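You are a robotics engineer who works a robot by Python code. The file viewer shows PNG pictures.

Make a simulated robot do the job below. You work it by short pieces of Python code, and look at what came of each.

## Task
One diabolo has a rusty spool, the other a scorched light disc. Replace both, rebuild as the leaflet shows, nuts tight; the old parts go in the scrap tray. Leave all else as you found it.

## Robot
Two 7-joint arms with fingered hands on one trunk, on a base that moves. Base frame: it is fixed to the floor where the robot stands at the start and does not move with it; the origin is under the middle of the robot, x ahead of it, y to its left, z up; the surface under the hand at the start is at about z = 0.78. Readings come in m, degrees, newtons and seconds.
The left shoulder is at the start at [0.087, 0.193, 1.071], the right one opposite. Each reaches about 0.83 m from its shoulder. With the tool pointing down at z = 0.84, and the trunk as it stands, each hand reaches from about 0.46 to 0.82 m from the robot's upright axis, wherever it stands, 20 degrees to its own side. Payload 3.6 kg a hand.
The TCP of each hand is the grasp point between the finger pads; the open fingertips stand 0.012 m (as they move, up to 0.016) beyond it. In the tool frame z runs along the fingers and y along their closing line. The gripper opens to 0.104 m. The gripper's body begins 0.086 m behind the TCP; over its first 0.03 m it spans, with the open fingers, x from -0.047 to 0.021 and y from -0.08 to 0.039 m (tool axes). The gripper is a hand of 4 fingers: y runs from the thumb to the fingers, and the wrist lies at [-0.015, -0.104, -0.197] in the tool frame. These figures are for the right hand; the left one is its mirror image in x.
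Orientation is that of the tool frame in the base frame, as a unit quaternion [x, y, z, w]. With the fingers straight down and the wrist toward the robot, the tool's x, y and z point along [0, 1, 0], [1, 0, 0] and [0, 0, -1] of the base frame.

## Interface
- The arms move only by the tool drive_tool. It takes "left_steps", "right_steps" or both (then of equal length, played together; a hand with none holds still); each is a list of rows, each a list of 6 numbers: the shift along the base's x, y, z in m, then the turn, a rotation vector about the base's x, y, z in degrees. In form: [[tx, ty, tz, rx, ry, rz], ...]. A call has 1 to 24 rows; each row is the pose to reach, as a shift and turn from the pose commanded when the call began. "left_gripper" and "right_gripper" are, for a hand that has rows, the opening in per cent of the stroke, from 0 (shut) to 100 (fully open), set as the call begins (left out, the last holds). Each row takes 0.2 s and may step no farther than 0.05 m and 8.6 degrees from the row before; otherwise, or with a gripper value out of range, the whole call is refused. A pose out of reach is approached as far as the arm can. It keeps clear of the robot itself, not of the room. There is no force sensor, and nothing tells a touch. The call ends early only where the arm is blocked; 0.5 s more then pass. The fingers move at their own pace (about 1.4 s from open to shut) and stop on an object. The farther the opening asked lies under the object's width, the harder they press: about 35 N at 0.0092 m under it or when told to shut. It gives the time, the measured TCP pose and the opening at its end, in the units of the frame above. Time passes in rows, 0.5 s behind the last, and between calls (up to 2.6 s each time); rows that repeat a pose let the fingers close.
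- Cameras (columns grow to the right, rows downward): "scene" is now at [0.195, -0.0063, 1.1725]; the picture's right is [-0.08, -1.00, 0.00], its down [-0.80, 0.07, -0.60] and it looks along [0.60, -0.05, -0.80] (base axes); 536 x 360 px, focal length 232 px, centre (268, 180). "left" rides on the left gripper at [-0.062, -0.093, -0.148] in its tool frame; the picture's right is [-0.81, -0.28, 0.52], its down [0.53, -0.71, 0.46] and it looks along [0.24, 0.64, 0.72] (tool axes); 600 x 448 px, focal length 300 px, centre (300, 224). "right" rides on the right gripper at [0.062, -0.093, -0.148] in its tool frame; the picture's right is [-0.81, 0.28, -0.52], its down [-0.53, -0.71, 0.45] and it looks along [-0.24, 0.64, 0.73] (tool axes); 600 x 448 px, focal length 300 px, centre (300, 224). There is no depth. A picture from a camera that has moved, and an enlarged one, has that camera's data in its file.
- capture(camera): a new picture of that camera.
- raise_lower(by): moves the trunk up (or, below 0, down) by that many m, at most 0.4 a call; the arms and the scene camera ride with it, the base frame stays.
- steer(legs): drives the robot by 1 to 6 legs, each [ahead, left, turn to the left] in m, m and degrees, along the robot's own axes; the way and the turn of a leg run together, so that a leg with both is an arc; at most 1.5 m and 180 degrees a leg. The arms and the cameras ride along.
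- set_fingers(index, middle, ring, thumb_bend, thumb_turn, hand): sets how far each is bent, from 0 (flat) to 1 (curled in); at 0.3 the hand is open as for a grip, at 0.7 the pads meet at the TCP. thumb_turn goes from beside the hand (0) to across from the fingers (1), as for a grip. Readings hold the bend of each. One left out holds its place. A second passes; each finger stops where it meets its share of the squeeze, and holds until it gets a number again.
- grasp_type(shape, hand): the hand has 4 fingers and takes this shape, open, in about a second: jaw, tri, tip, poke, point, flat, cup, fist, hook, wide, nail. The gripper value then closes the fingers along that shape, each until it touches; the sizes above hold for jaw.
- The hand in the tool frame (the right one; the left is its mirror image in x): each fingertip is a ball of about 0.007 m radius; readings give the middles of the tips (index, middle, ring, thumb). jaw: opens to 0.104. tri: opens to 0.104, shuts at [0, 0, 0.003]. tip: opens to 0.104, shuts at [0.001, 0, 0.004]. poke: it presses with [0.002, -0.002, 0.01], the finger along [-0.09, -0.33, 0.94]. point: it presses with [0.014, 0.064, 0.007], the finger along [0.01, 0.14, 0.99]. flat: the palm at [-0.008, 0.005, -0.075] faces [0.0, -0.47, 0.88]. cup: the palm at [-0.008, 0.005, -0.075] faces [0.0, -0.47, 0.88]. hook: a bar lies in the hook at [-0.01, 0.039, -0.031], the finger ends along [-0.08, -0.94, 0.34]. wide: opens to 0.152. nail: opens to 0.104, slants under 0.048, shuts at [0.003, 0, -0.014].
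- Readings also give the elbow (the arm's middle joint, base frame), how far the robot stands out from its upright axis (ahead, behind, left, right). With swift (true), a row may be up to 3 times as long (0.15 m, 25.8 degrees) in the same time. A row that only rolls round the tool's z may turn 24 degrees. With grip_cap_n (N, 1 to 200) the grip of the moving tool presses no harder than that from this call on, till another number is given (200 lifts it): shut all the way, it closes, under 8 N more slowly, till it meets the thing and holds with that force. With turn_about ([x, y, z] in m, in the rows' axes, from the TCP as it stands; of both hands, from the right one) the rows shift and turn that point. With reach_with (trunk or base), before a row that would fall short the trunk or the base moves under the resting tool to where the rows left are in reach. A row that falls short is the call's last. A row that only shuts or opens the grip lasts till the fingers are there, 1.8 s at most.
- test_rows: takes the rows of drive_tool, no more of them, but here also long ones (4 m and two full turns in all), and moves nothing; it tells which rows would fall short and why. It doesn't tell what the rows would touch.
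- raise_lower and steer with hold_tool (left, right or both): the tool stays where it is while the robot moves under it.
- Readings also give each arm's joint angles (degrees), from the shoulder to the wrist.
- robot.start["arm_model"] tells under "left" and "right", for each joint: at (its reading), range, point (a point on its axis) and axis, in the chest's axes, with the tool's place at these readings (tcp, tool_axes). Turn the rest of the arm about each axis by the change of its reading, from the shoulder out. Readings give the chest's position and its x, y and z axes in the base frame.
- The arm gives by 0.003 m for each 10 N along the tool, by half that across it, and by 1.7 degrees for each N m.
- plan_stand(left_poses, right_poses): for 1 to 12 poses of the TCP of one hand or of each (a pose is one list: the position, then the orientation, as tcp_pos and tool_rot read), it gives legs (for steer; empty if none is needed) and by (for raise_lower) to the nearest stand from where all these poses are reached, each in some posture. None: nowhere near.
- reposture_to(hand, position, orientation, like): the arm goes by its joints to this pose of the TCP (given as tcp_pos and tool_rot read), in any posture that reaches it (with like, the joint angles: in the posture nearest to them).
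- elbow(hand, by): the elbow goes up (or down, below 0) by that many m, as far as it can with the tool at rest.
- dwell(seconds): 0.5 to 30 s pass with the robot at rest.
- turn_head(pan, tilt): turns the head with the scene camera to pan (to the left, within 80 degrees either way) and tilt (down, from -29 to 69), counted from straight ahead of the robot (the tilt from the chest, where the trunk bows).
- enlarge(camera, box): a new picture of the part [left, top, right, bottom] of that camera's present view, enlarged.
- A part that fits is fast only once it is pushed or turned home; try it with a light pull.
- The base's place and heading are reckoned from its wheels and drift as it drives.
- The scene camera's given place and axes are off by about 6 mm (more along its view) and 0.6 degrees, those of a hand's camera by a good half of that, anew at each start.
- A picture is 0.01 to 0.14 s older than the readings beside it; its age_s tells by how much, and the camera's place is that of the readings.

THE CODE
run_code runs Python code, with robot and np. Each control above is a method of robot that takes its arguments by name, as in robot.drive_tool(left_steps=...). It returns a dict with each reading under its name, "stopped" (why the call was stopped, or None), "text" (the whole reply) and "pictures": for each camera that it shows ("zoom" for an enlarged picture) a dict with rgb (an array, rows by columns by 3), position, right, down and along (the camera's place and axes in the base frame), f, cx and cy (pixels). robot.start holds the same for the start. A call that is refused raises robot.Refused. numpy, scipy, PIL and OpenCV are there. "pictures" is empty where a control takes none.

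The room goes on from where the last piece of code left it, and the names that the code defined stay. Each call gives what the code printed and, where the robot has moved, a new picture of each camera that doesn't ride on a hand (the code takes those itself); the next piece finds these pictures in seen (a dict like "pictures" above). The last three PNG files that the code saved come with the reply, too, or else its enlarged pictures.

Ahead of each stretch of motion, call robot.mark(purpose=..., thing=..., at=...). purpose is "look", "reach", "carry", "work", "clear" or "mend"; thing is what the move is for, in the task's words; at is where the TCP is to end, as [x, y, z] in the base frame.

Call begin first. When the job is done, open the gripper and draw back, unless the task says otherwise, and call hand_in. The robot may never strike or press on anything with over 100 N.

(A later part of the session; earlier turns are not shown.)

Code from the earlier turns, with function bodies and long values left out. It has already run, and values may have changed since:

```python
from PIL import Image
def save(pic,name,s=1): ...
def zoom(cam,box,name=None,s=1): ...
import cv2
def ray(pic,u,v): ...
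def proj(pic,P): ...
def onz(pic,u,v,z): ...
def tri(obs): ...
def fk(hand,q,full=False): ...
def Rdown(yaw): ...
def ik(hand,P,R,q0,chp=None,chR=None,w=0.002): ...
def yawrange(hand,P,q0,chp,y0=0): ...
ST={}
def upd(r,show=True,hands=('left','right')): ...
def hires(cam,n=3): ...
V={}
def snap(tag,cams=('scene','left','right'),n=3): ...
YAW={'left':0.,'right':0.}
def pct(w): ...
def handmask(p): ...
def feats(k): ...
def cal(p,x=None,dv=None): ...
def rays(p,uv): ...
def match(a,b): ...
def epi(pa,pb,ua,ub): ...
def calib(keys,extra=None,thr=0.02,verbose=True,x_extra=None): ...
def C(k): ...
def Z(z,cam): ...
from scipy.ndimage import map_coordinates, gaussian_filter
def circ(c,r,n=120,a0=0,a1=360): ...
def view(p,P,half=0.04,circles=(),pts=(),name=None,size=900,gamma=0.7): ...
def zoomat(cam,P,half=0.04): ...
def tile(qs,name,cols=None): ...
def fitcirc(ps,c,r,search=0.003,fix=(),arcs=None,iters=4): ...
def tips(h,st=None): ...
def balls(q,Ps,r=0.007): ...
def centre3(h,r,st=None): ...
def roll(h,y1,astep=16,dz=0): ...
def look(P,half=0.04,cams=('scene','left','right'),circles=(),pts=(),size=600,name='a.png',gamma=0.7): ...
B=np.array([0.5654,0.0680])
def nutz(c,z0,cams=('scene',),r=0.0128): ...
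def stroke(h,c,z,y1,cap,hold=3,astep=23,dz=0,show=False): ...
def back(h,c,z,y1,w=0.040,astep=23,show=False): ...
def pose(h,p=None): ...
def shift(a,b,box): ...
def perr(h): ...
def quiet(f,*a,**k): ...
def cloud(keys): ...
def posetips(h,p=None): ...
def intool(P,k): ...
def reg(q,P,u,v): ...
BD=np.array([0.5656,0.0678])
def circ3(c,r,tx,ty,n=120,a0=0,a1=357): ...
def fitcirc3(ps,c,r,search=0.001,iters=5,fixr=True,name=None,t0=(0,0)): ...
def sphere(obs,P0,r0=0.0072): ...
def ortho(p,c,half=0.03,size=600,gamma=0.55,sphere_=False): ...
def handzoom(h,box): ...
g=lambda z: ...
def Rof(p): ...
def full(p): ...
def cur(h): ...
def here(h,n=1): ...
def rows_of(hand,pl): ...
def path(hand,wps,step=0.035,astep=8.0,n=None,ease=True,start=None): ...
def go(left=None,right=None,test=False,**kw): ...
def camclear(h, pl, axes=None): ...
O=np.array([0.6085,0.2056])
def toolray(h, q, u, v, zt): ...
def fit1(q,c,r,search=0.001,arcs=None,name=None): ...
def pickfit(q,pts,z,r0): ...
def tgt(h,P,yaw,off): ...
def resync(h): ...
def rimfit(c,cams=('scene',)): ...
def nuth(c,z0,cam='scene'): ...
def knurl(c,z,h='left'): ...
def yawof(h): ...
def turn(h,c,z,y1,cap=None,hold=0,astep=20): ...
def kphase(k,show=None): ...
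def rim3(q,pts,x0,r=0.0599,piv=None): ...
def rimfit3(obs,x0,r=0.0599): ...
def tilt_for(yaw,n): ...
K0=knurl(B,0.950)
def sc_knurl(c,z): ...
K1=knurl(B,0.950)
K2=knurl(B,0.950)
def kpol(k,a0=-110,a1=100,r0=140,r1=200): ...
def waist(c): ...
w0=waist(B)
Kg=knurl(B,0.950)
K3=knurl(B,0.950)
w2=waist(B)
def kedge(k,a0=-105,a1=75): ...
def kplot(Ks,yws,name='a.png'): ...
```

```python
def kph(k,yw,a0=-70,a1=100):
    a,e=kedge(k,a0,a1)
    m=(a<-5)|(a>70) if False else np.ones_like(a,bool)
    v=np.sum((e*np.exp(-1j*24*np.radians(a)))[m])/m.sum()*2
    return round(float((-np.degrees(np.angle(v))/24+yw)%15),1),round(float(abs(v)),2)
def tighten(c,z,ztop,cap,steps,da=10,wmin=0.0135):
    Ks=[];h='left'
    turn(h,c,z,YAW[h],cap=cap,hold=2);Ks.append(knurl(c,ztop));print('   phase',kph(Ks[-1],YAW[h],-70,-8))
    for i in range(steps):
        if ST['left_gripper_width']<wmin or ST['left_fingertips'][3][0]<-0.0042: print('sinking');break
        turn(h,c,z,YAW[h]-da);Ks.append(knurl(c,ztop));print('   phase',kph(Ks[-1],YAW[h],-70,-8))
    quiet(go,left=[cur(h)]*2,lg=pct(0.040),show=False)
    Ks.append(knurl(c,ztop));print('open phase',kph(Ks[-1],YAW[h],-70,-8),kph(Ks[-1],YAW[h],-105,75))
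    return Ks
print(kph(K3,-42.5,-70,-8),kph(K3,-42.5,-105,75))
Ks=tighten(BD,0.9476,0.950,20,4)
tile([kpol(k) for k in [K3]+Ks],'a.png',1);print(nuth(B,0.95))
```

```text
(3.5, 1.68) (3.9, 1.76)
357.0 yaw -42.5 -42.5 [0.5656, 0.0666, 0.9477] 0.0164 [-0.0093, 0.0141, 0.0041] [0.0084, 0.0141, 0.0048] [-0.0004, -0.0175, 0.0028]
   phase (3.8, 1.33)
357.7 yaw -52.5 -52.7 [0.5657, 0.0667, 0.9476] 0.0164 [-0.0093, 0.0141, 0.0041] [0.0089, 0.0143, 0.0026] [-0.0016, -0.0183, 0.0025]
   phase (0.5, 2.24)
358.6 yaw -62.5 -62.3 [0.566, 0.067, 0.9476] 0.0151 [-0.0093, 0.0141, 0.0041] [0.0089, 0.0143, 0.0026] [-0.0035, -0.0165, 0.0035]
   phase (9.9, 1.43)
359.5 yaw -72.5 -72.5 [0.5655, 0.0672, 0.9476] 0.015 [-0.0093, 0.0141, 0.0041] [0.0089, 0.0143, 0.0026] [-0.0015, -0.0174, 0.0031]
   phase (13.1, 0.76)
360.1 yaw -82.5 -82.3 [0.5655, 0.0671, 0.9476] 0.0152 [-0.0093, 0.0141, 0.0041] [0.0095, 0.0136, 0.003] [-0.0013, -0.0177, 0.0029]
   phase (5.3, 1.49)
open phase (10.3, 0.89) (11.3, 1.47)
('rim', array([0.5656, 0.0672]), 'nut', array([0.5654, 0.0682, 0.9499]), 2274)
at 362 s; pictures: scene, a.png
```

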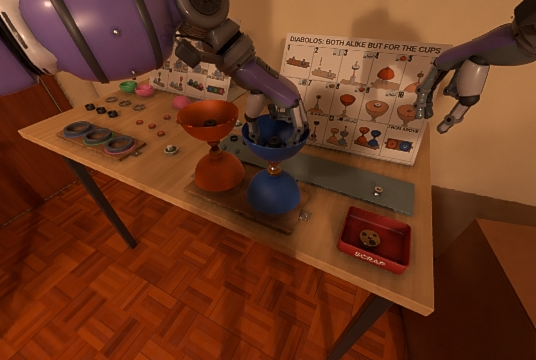

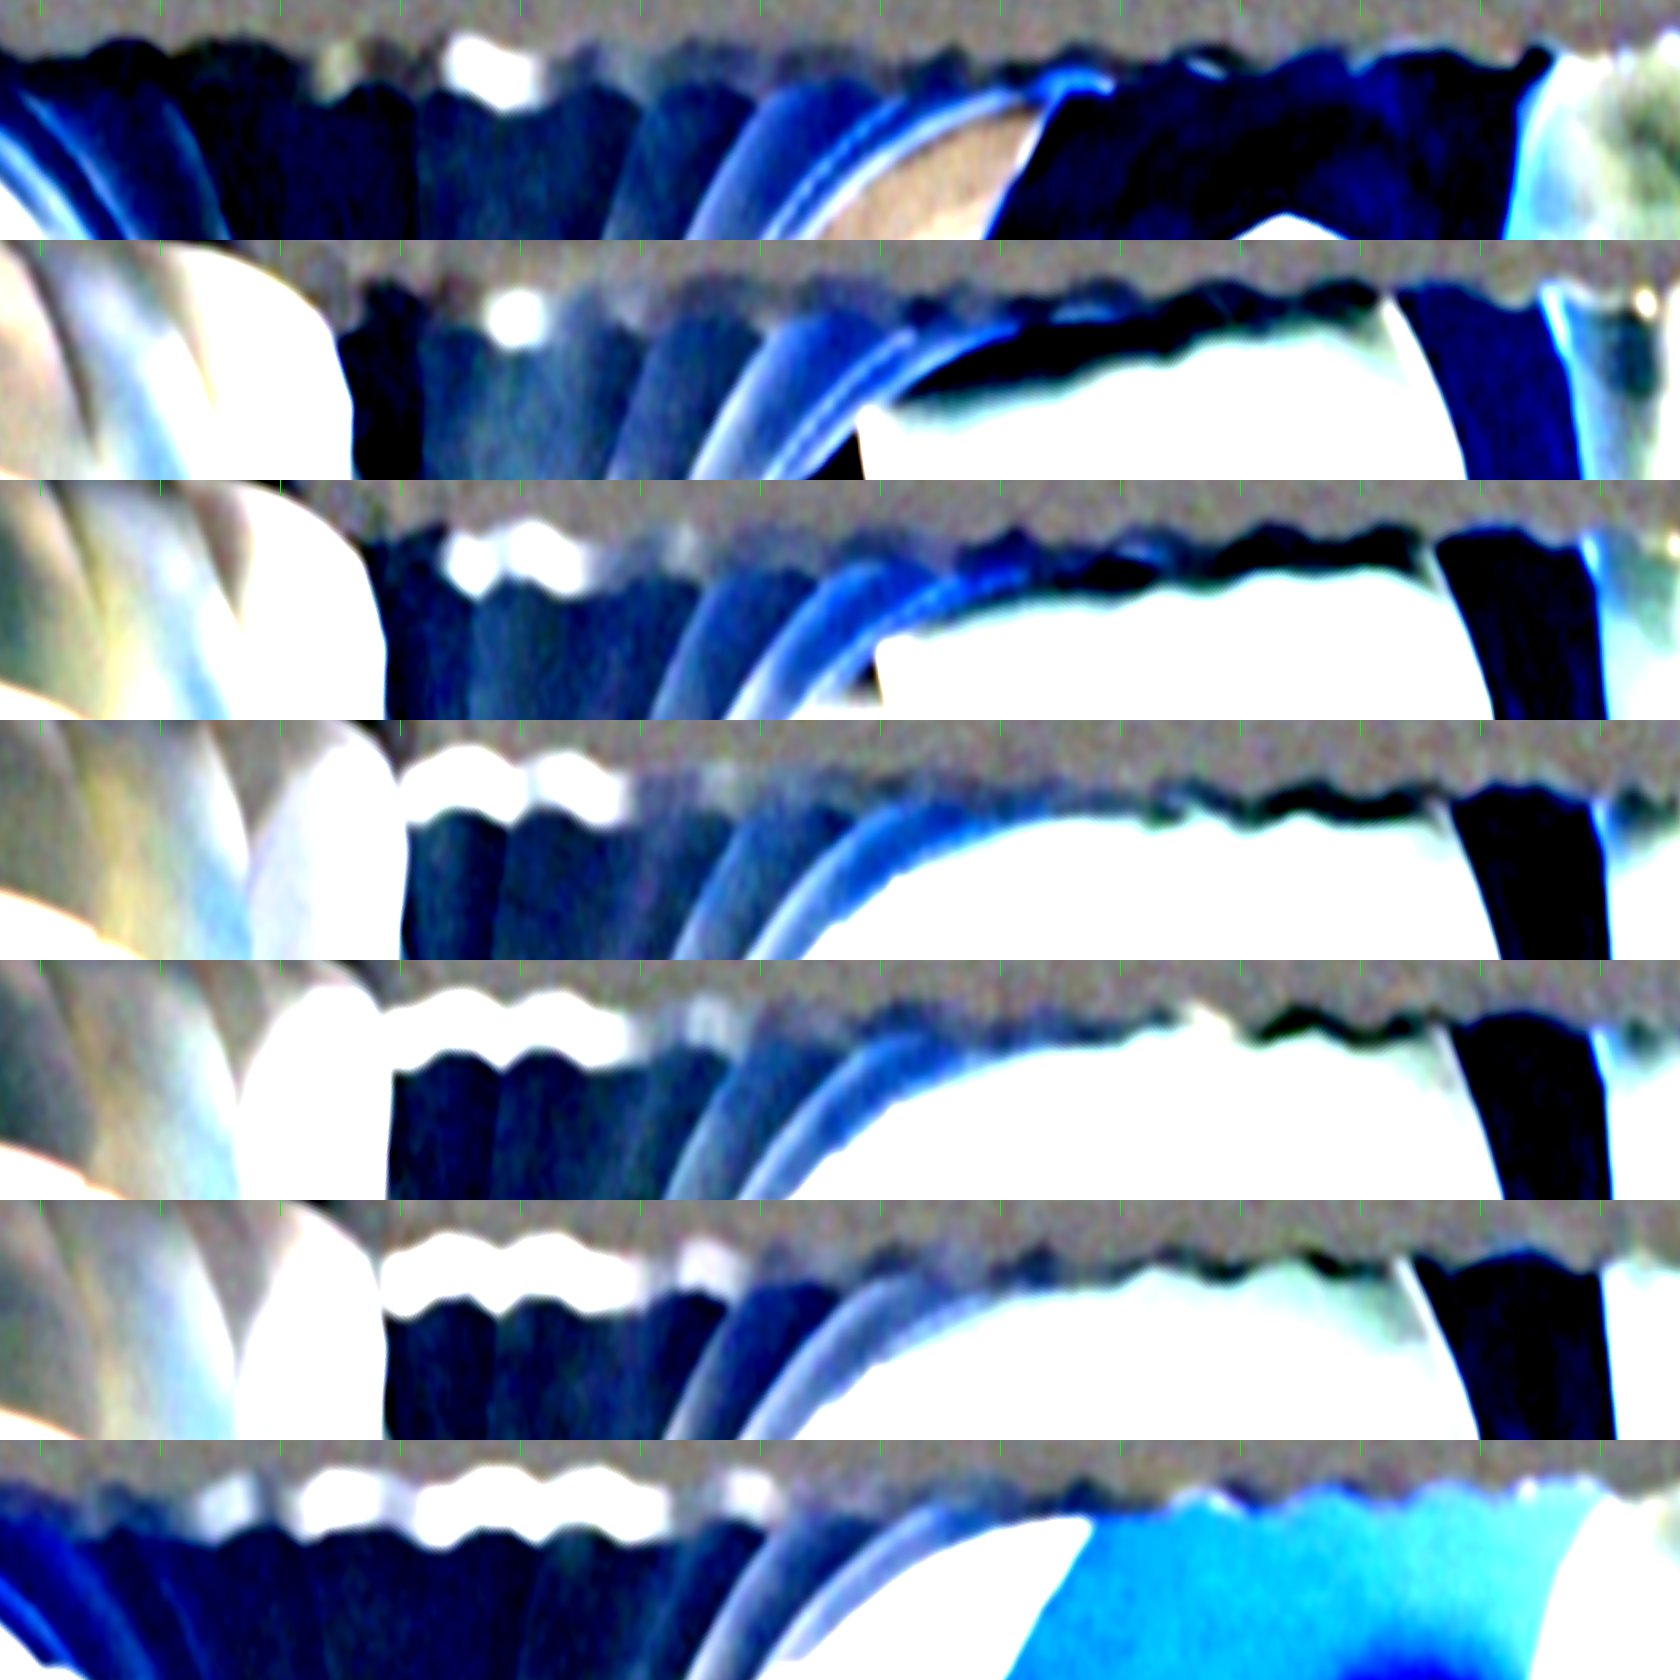

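```python
def nuth_p(p,c,z0):
    x,e=fitcirc([p],[*c,0.9706],0.0599,search=0.002,fix=(2,3))
    ax=np.array(c)+(x[:2]-c)*0.86
    q=view(p,[*ax,z0],0.008,size=200,gamma=1.0);g_=gaussian_filter(q['rgb'].astype(float).sum(2),2)
    m=g_<(np.percentile(g_,3)+np.median(g_))/2
    n_,lab=cv2.connectedComponents(m.astype(np.uint8));k=lab[100,100] if lab[100,100] else np.bincount(lab[70:130,70:130].ravel())[1:].argmax()+1
    vv,uu=np.nonzero(lab==k);o,d=ray(q,uu.mean()+.5,vv.mean()+.5)
    t_=((ax-o[:2])@d[:2])/(d[:2]@d[:2]);P=o+t_*d
    return x[:2].round(4),round(e,2),P.round(5),len(uu)
ims=[]
for k in ['Sa','Sb','Sc','Sd','Se','Sf','Sg']:
    p=C(k)
    try: print(k,V[k]['st']['t'],V[k]['f'],'B',nuth_p(p,B,0.9497),'O',nuth_p(p,O,0.9497))
    except Exception as e: print(k,e)
    ims.append(view(p,[*B,0.95],0.03,size=400))
p=cal(hires('scene',3));print('now',nuth_p(p,B,0.9497),nuth_p(p,O,0.9497));ims.append(view(p,[*B,0.95],0.03,size=400))
tile(ims,'a.png',4)
w3=waist(B);tile([w2,w3],'c.png')
```

```text
Sa 3.4 696.0 B (array([0.5652, 0.0683]), np.float64(0.22), array([0.5652, 0.0685, 0.9502]), 2140) O (array([0.6072, 0.2065]), np.float64(0.41), array([0.6074, 0.2063, 0.95  ]), 2004)
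Sb 5.5 696.0 B (array([0.5654, 0.0685]), np.float64(0.17), array([0.5654, 0.0685, 0.9502]), 2092) O (array([0.6071, 0.2065]), np.float64(0.32), array([0.6073, 0.2063, 0.9502]), 2053)
Sc 7.7 696.0 B (array([0.5655, 0.0681]), np.float64(0.28), array([0.5654, 0.0684, 0.9502]), 2069) O (array([0.6095, 0.2057]), np.float64(0.56), array([0.6088, 0.207 , 0.9494]), 2021)
Sd 14.3 696.0 B (array([0.5606, 0.0689]), np.float64(0.45), array([0.5612, 0.0691, 0.9501]), 2297) O (array([0.6072, 0.2063]), np.float64(0.33), array([0.6073, 0.2063, 0.9501]), 2015)
Se 18.4 696.0 B (array([0.5657, 0.0667]), np.float64(0.32), array([0.5655, 0.0683, 0.9506]), 2205) O (array([0.6071, 0.2065]), np.float64(0.4), array([0.6074, 0.2063, 0.9501]), 2039)
Sf 26.5 696.0 B (array([0.5655, 0.0687]), np.float64(0.18), array([0.5655, 0.0687, 0.9512]), 2093) O (array([0.6089, 0.2058]), np.float64(0.46), array([0.6083, 0.2069, 0.9496]), 2062)
Sg 78.4 696.0 B (array([0.5649, 0.0679]), np.float64(0.26), array([0.5655, 0.0637, 0.9444]), 5973) O (array([0.6071, 0.2068]), np.float64(0.33), array([0.6074, 0.2064, 0.9501]), 2028)
now (array([0.5654, 0.0669]), np.float64(0.17), array([0.5652, 0.0682, 0.9501]), 2168) (array([0.6072, 0.2065]), np.float64(0.43), array([0.6074, 0.2063, 0.9501]), 2085)
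at 362 s; pictures: a.png, c.png
```

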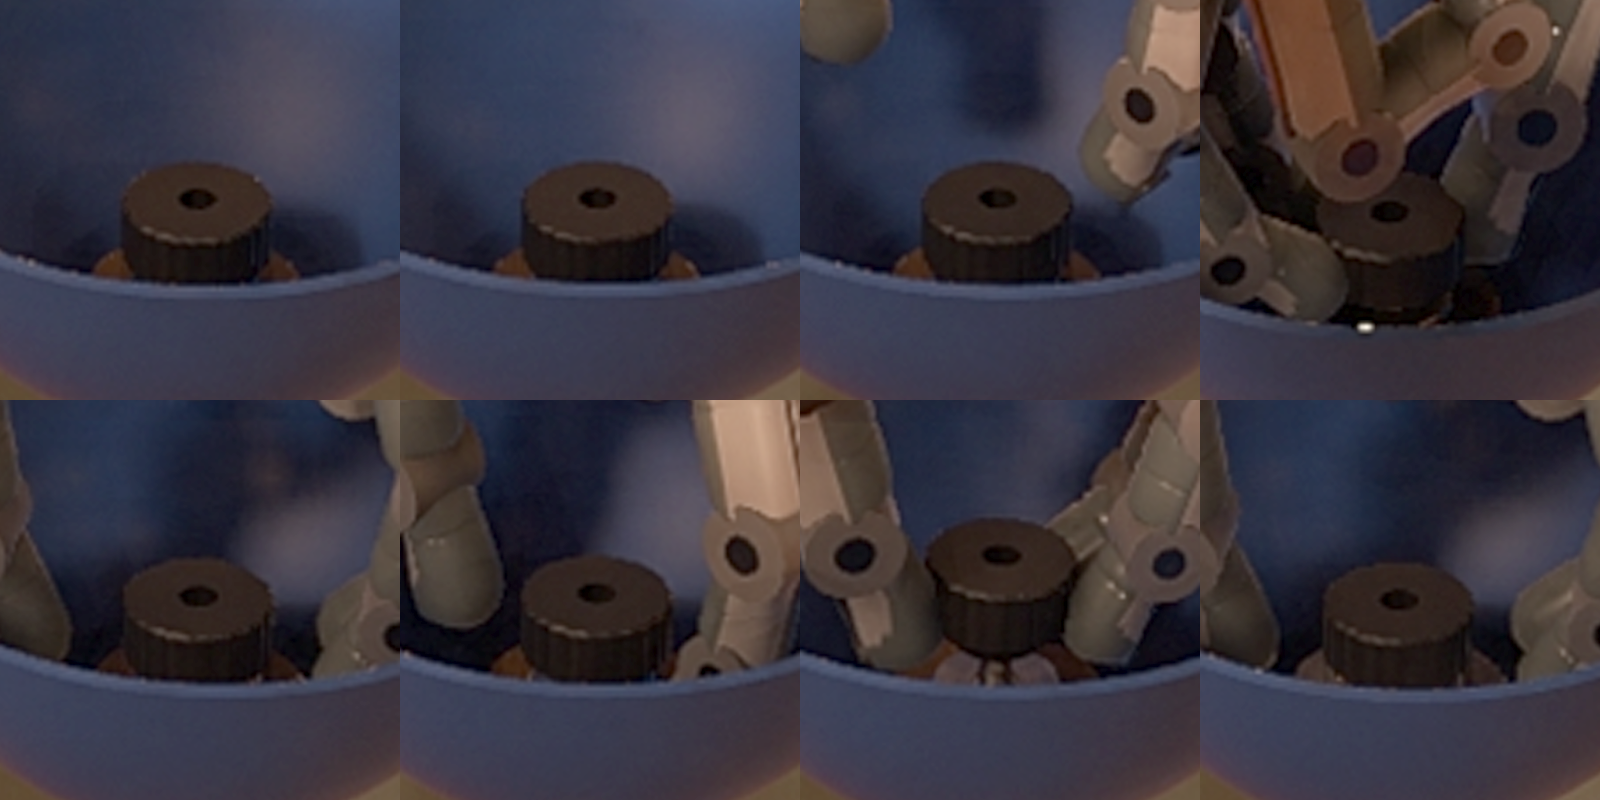

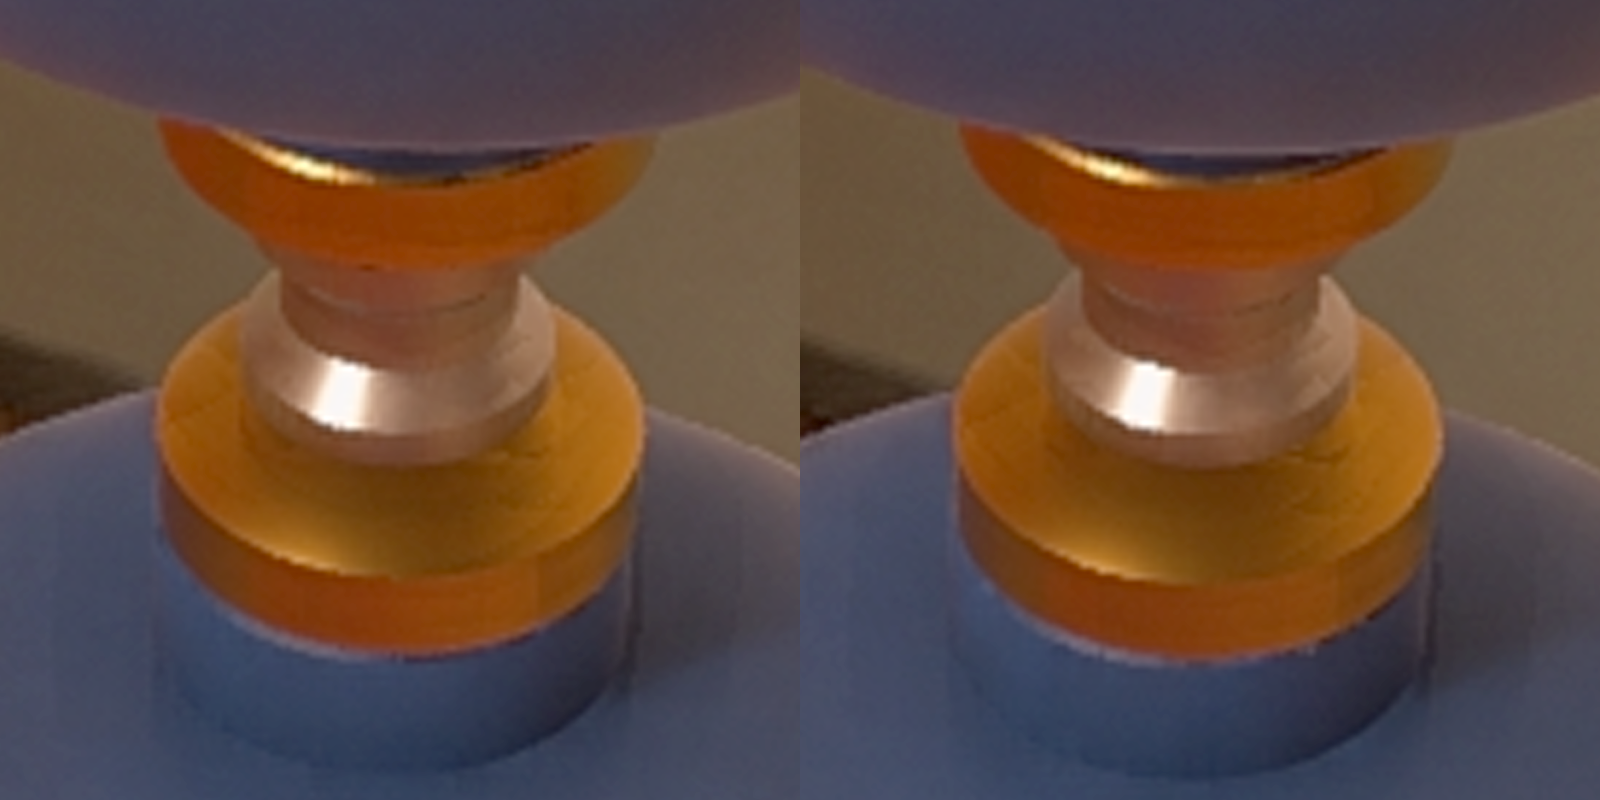

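```python
O=np.array([0.6075,0.2064]);OD=np.array([0.6072,0.2070])
robot.mark(purpose='reach',thing='nut of the orange diabolo',at=[*map(float,OD),0.9476])
pl=path('left',[((*BD,0.98),-85),((0.571,0.086,1.003),-90),((0.601,0.187,1.003),-108),((*OD,0.985),-114),((*OD,0.968),-118)],step=0.035)
t=go(left=pl,test=True)
r=quiet(go,left=pl,show=False)
print(ST['left_tcp_pos'],ST['left_joint angles'],perr('left'))
print('blue',nuth(B,0.95));print('orange',nuth(O,0.95))
qs=look([*O,0.95],0.04,size=900,name='a.png',cams=('scene','left'),pts=[[*O,0.9501]],gamma=0.6)
print(fitcirc(qs,[*O,0.95],0.0128,search=0.0015,fix=(3,)))
```

```text
every row is in reach
left fingertips at the last pose, as now bent (base frame): [[0.587, 0.186, 0.965], [0.602, 0.177, 0.965], [0.633, 0.2, 1.025], [0.62, 0.23, 0.966]]
[0.6078, 0.2028, 0.9681] [131.3, 20.4, -84.2, 23.2, 121.6, -112.9, -104.6] (array([-0.2, -1.2, -0.2]), array([-0.0021, -0.0044, -1.    ]))
blue ('rim', array([0.5655, 0.0678]), 'nut', array([0.5654, 0.0685, 0.9499]), 2269)
orange ('rim', array([0.6075, 0.2065]), 'nut', array([0.6075, 0.2065, 0.95  ]), 2175)
(array([0.6067, 0.2059, 0.95  , 0.0128]), np.float64(0.23054136894431))
at 364 s; pictures: scene, a.png
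```

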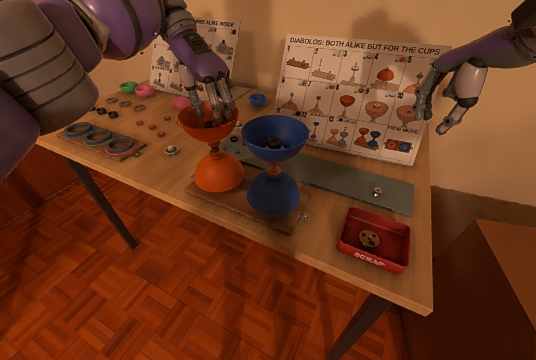

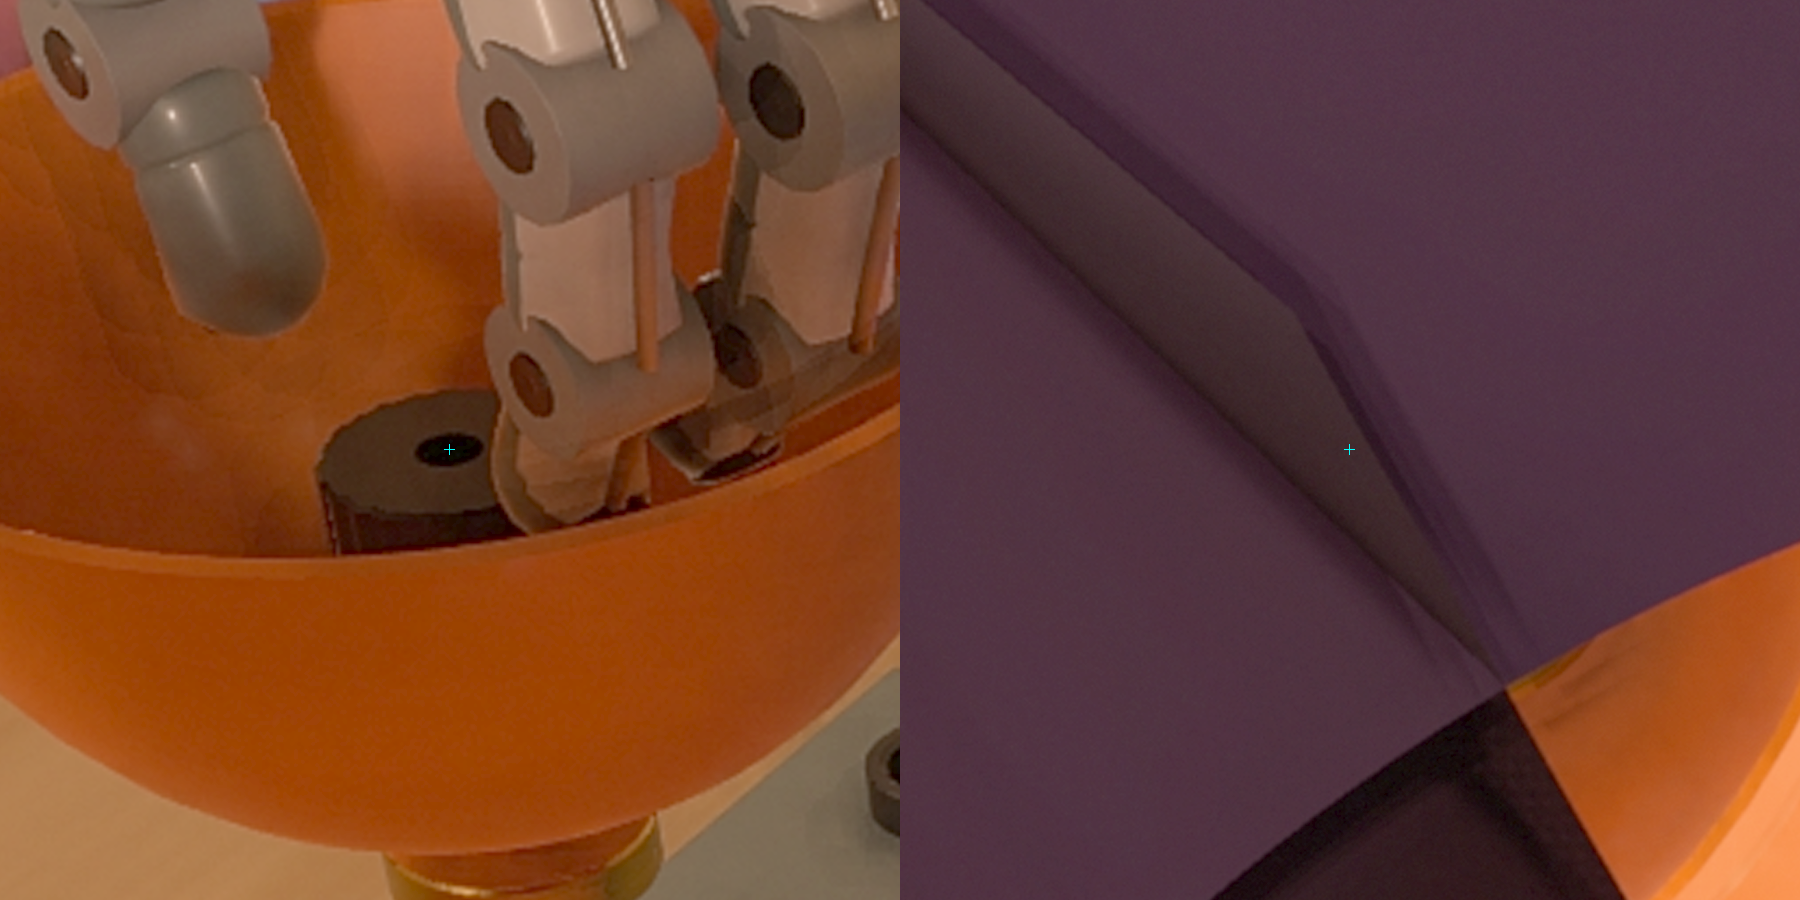

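```python
OD=np.array([0.6072,0.2080])
r=quiet(go,left=[np.r_[OD,0.960,-111],np.r_[OD,0.952,-104],np.r_[OD,0.9478,-100]],show=False)
print(ST['left_tcp_pos'],ST['left_joint angles'],perr('left'))
qs=look([*O,0.95],0.04,size=900,name='a.png',cams=('scene','left'),pts=[[*O,0.9501]],gamma=0.6)
print(toolray('left',qs[1],450,450,0.0),nuth(O,0.95))
```

```text
[0.6062, 0.2076, 0.9491] [130.7, 34.7, -87.7, 48.5, 127.0, -94.4, -81.9] (array([ 0.3, -0.6, -0.6]), array([-0.0042,  0.0022, -1.    ]))
[0.0013 0.0028 0.    ] ('rim', array([0.6074, 0.206 ]), 'nut', array([0.6074, 0.2061, 0.9501]), 2131)
at 365 s; pictures: scene, a.png
```

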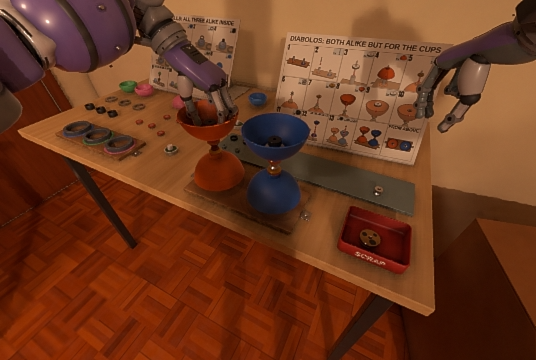

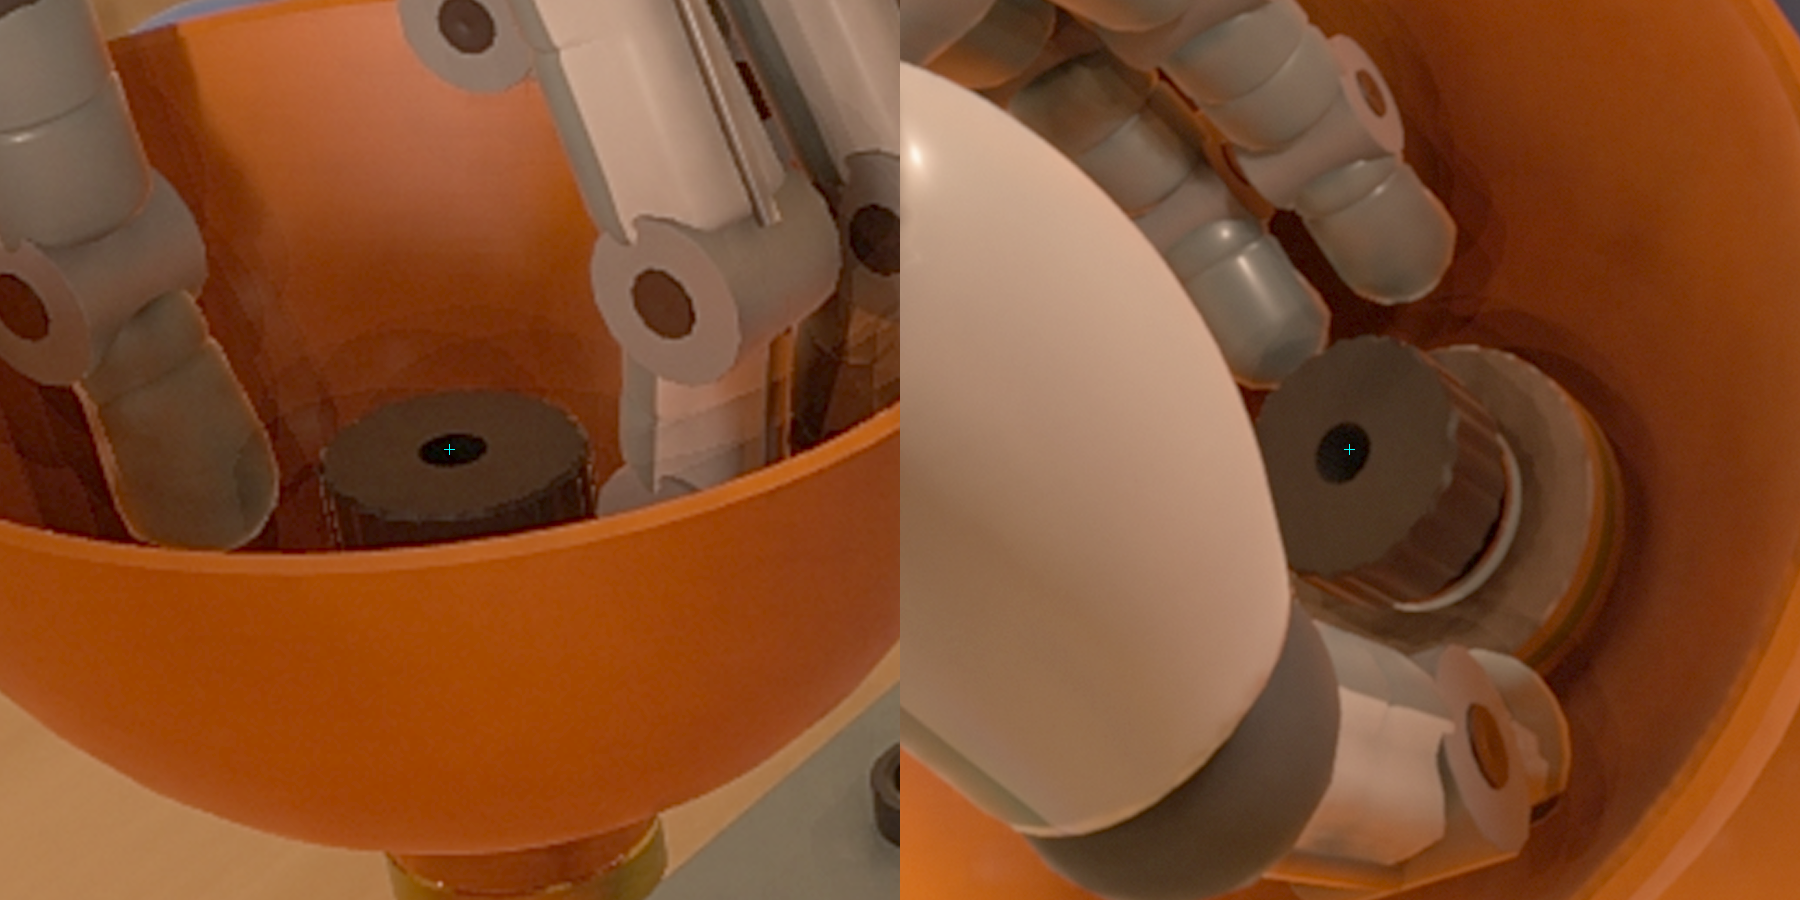

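```python
robot.mark(purpose='work',thing='nut of the orange diabolo',at=[*map(float,OD),0.9478])
Ko=[knurl(O,0.950)]
turn('left',OD,0.9478,-100,cap=20,hold=2);Ko.append(knurl(O,0.950))
for y in (-89,-78,-67,-56):
    if ST['left_gripper_width']<0.0135 or abs(ST['left_fingertips'][3][0])>0.0042: print('sinking');break
    turn('left',OD,0.9478,y);Ko.append(knurl(O,0.950))
def kpol2(k,a0=-110,a1=100,r0=140,r1=190):
    d=kpol(k,a0,a1,r0,r1);return d
tile([kpol2(k) for k in Ko],'a.png',1);print(nuth(O,0.95))
```

```text
366.4 yaw -100 -100.3 [0.6064, 0.2071, 0.9489] 0.0186 [-0.0093, 0.0153, 0.0035] [0.0086, 0.0153, 0.0032] [-0.0003, -0.0164, 0.0028]
367.2 yaw -89 -88.9 [0.6071, 0.206, 0.9485] 0.0169 [-0.0091, 0.0144, 0.0042] [0.0091, 0.0162, 0.0033] [0.0011, -0.017, 0.0025]
367.9 yaw -78 -78.3 [0.6069, 0.2065, 0.9484] 0.0161 [-0.0091, 0.0144, 0.0042] [0.009, 0.0158, 0.0026] [0.0011, -0.017, 0.0025]
368.6 yaw -67 -66.9 [0.6067, 0.2068, 0.9485] 0.0157 [-0.0091, 0.0144, 0.0042] [0.009, 0.0158, 0.0026] [0.0011, -0.017, 0.0025]
369.1 yaw -56 -55.8 [0.6066, 0.2064, 0.9484] 0.0157 [-0.0091, 0.0144, 0.0042] [0.009, 0.0158, 0.0026] [0.0002, -0.0177, 0.0032]
('rim', array([0.6091, 0.2093]), 'nut', array([0.6091, 0.2084, 0.9495]), 2128)
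at 369 s; pictures: scene, a.png
```

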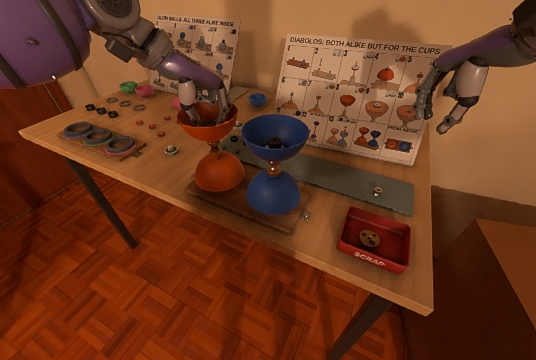

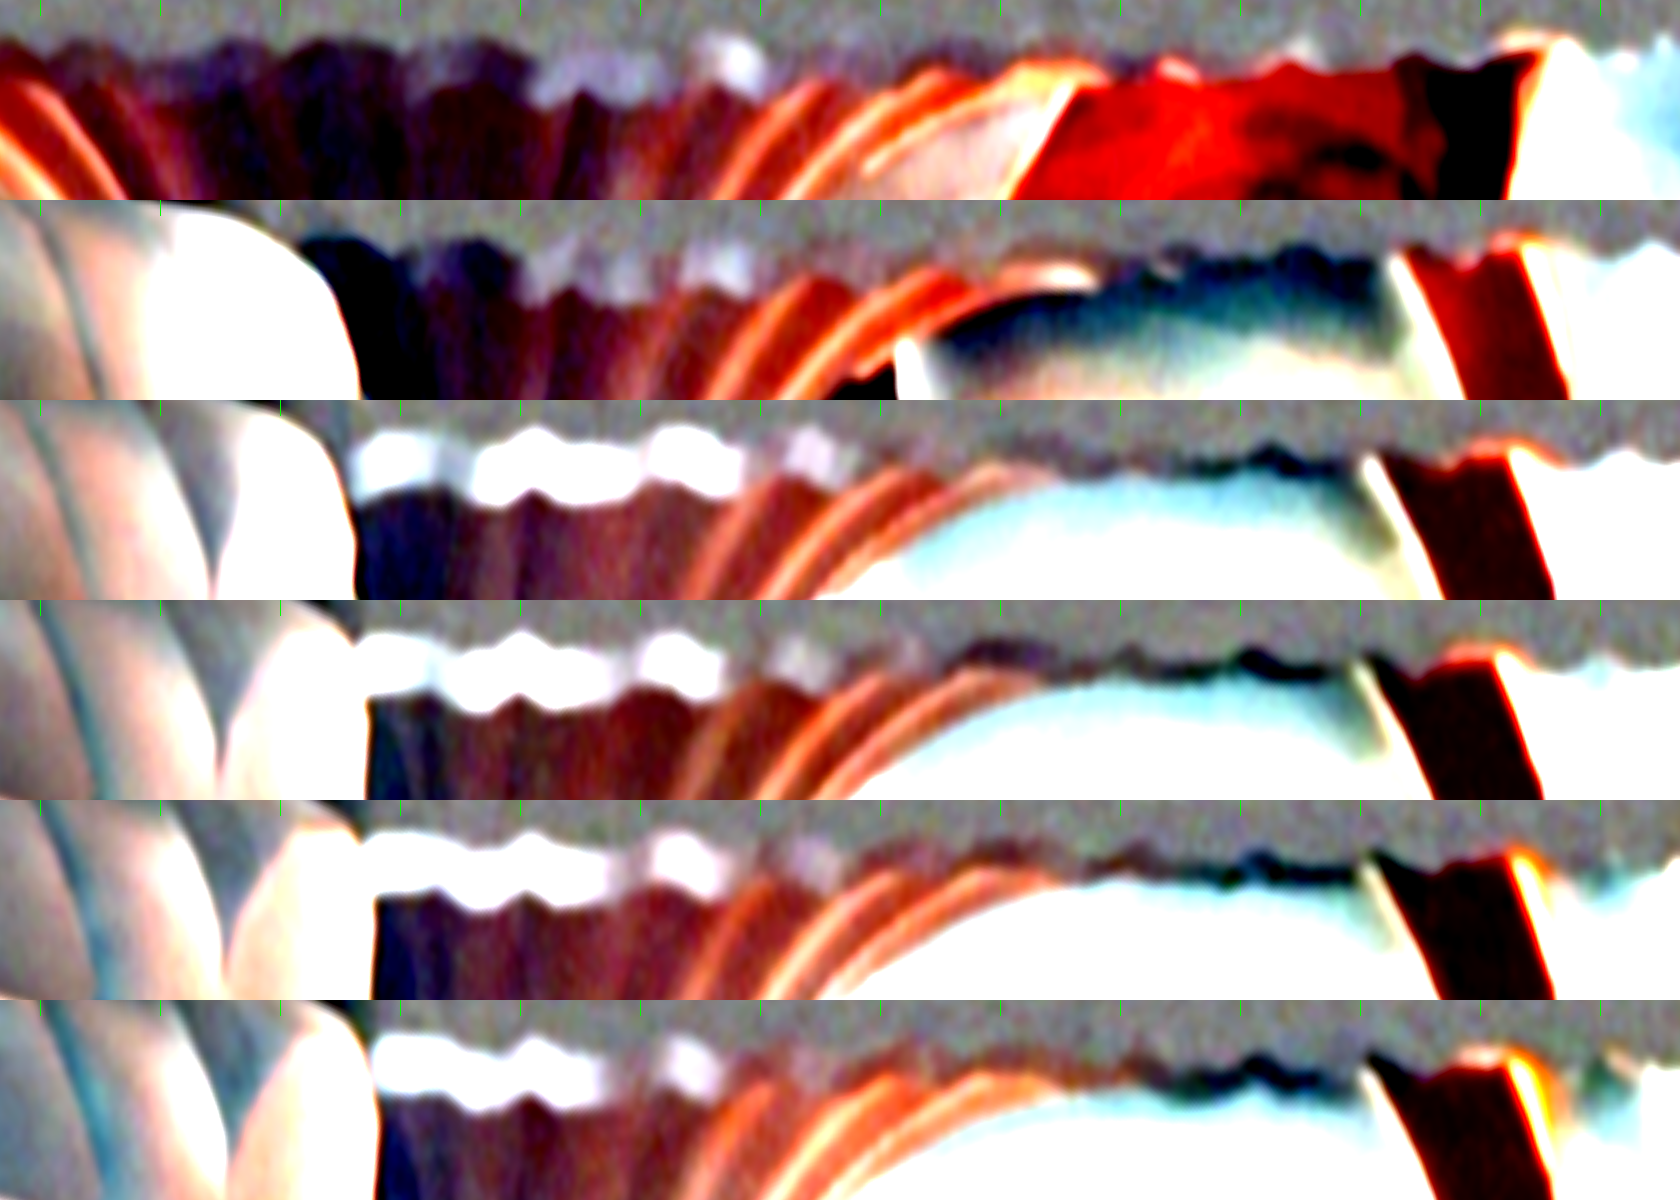

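```python
n=9;pl=[np.r_[OD,0.9478+0.0005*(i+1)/n,-56+(130+56)*(i+1)/n] for i in range(n)]
t=go(left=pl+[np.r_[OD,0.949,y] for y in range(110,-116,-15)],test=True)
quiet(go,left=pl,cap=12,show=False);print(ST['left_tcp_pos'],ST['left_gripper_width'],ST['left_joint angles'])
print(nuth(O,0.9505))
quiet(back,'left',OD,0.9484,-112);print(ST['left_tcp_pos'],ST['left_joint angles'])
print(nuth(O,0.9505))
qs=look([*O,0.95],0.065,size=800,name='a.png',cams=('scene',),pts=[[*O,0.9501]],circles=[([*O,0.9706],0.0599)],gamma=0.6)
```

```text
Traceback (most recent call last):
  File "code164", line 2, in <module>
    t=go(left=pl+[np.r_[OD,0.949,y] for y in range(110,-116,-15)],test=True)
  File "code82", line 31, in go
    r=_go0(left,right,test=test,**kw)
  File "code11", line 42, in go
    r=robot.test_rows(**a);print(r['text']);return r
Refused: the rows must be a list of 1 to 24 entries
at 369 s; pictures: none, as the robot has not moved
```

```python
t=go(left=pl+[np.r_[OD,0.949,y] for y in np.linspace(110,-112,12)],test=True)
if 'every row' in t['text']:
    quiet(go,left=pl,cap=12,show=False);print(ST['left_tcp_pos'],ST['left_gripper_width'],ST['left_joint angles'])
    print(nuth(O,0.9505))
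    quiet(back,'left',OD,0.9484,-112);print(ST['left_tcp_pos'],ST['left_joint angles'])
    print(nuth(O,0.9505))
    qs=look([*O,0.95],0.065,size=800,name='a.png',cams=('scene',),pts=[[*O,0.9501]],circles=[([*O,0.9706],0.0599)],gamma=0.6)
```

```text
every row is in reach
left fingertips at the last pose, as now bent (base frame): [[0.594, 0.197, 0.946], [0.61, 0.188, 0.947], [0.632, 0.201, 1.015], [0.614, 0.222, 0.947]]
[0.6067, 0.2062, 0.9495] 0.0167 [143.7, 6.2, -132.2, 38.0, 115.2, -116.1, 148.5]
('rim', array([0.6063, 0.2084]), 'nut', array([0.6063, 0.2084, 0.9498]), 2242)
[0.6066, 0.2063, 0.9499] [130.0, 27.9, -86.0, 37.0, 125.0, -104.3, -95.6]
('rim', array([0.6074, 0.2062]), 'nut', array([0.6074, 0.2062, 0.9506]), 2130)
at 376 s; pictures: scene, a.png
```

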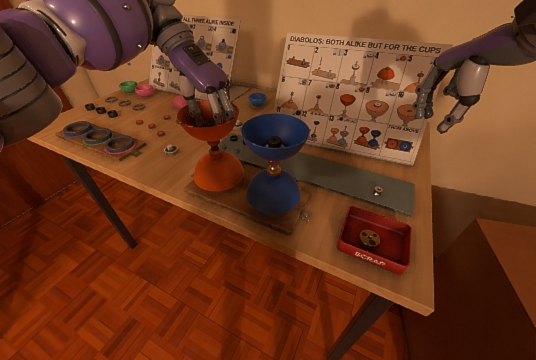

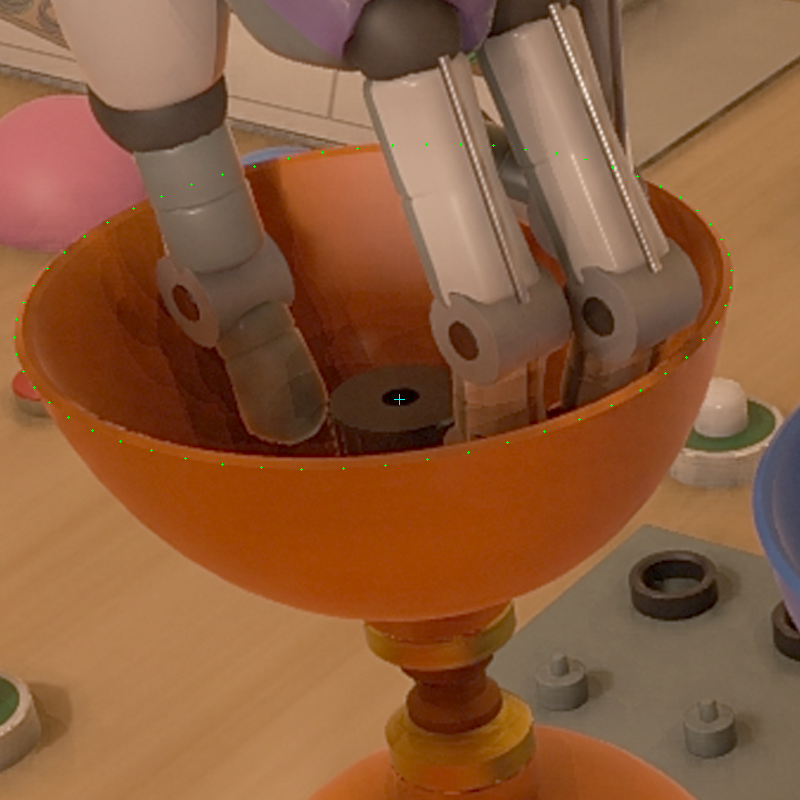

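```python
z=0.9484
for i in range(4):
    quiet(stroke,'left',OD,z,126,12,dz=0.0006);z+=0.00066
    if ST['left_gripper_width']<0.014: print('sinking');break
    quiet(back,'left',OD,z,-112)
    res=nuth(O,z+0.002);print(res)
    if np.linalg.norm(res[1]-O)>0.003: break
qs=look([*O,0.95],0.065,size=800,name='a.png',cams=('scene',),pts=[[*O,0.9501]],circles=[([*O,0.9706],0.0599)],gamma=0.6)
```

```text
stroke 380.5 [0.6071, 0.2071, 0.95] 0.0164 [-0.0096, 0.0131, 0.0041] [0.0085, 0.016, 0.0032] [-0.001, -0.0178, 0.0033] [109.7, -115.2, 147.9]
('rim', array([0.6074, 0.2071]), 'nut', array([0.6076, 0.2066, 0.9512]), 2119)
stroke 389.2 [0.6065, 0.2055, 0.9508] 0.0183 [-0.0083, 0.0149, 0.0044] [0.0092, 0.0159, 0.004] [-0.0003, -0.0172, 0.0031] [110.4, -115.5, 147.7]
('rim', array([0.6075, 0.2072]), 'nut', array([0.6077, 0.2067, 0.9517]), 2124)
stroke 397.8 [0.6066, 0.2047, 0.9506] 0.0192 [-0.0094, 0.0152, 0.0036] [0.0086, 0.0162, 0.0043] [0.0002, -0.0161, 0.0039] [110.9, -115.7, 147.8]
('rim', array([0.608 , 0.2076]), 'nut', array([0.6081, 0.207 , 0.9523]), 2068)
stroke 406.2 [0.6069, 0.206, 0.952] 0.0179 [-0.0083, 0.016, 0.0042] [0.009, 0.0166, 0.0042] [-0.0001, -0.017, 0.0033] [110.8, -115.6, 147.1]
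('rim', array([0.6071, 0.207 ]), 'nut', array([0.6074, 0.2064, 0.9532]), 2069)
at 411 s; pictures: scene, a.png
```

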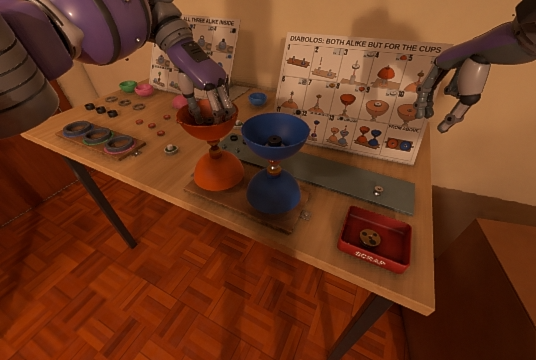

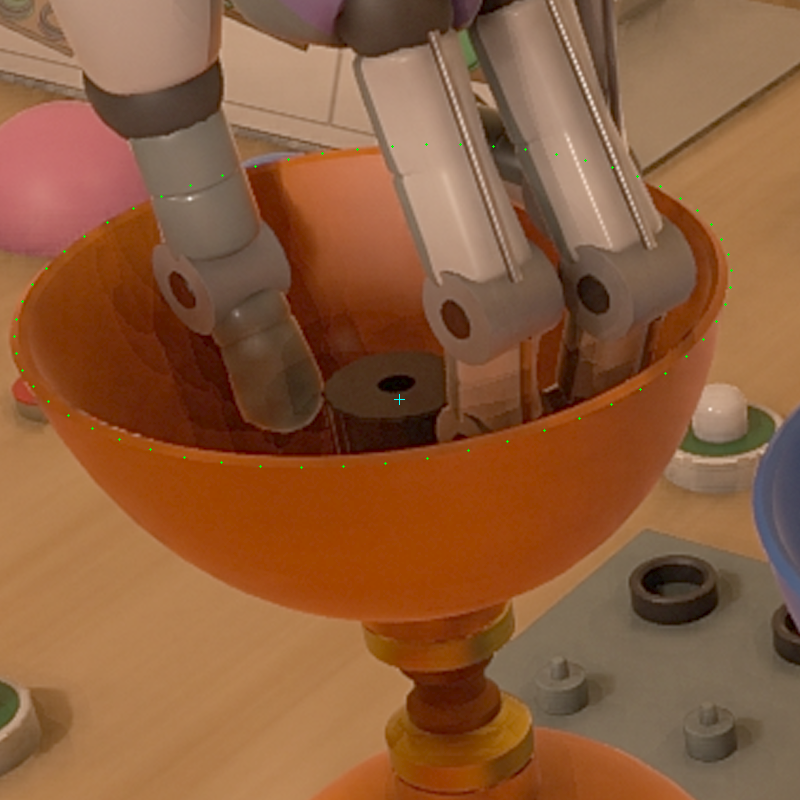

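```python
quiet(stroke,'left',OD,z,126,12,dz=0.0006);z+=0.00066
quiet(back,'left',OD,z+0.0005,-112);z+=0.0005
print(z,nuth(O,0.954))
quiet(stroke,'left',OD,z,-35,10,dz=0.0008)
quiet(go,left=[np.r_[OD,z+d,-35] for d in(0.0025,0.0045)],show=False)
print(ST['left_tcp_pos'],ST['left_gripper_width'])
qs=look([*O,0.95],0.065,size=900,name='a.png',cams=('scene','left'),pts=[[*O,0.954]],circles=[([*O,0.9706],0.0599)],gamma=0.6)
```

```text
stroke 414.9 [0.6071, 0.2066, 0.9529] 0.0162 [-0.0078, 0.0164, 0.0044] [0.0078, 0.0155, 0.004] [0.0002, -0.0175, 0.0031] [109.1, -116.1, 147.7]
0.9521999999999999 ('rim', array([0.6072, 0.2069]), 'nut', array([0.6075, 0.2064, 0.9539]), 2109)
stroke 422.1 [0.6077, 0.2079, 0.9537] 0.0178 [-0.0086, 0.0156, 0.0042] [0.0073, 0.0184, 0.0045] [-0.0004, -0.0178, 0.0025] [99.9, -54.3, 2.0]
[0.608, 0.2068, 0.9585] 0.0198
at 423 s; pictures: scene, a.png
```

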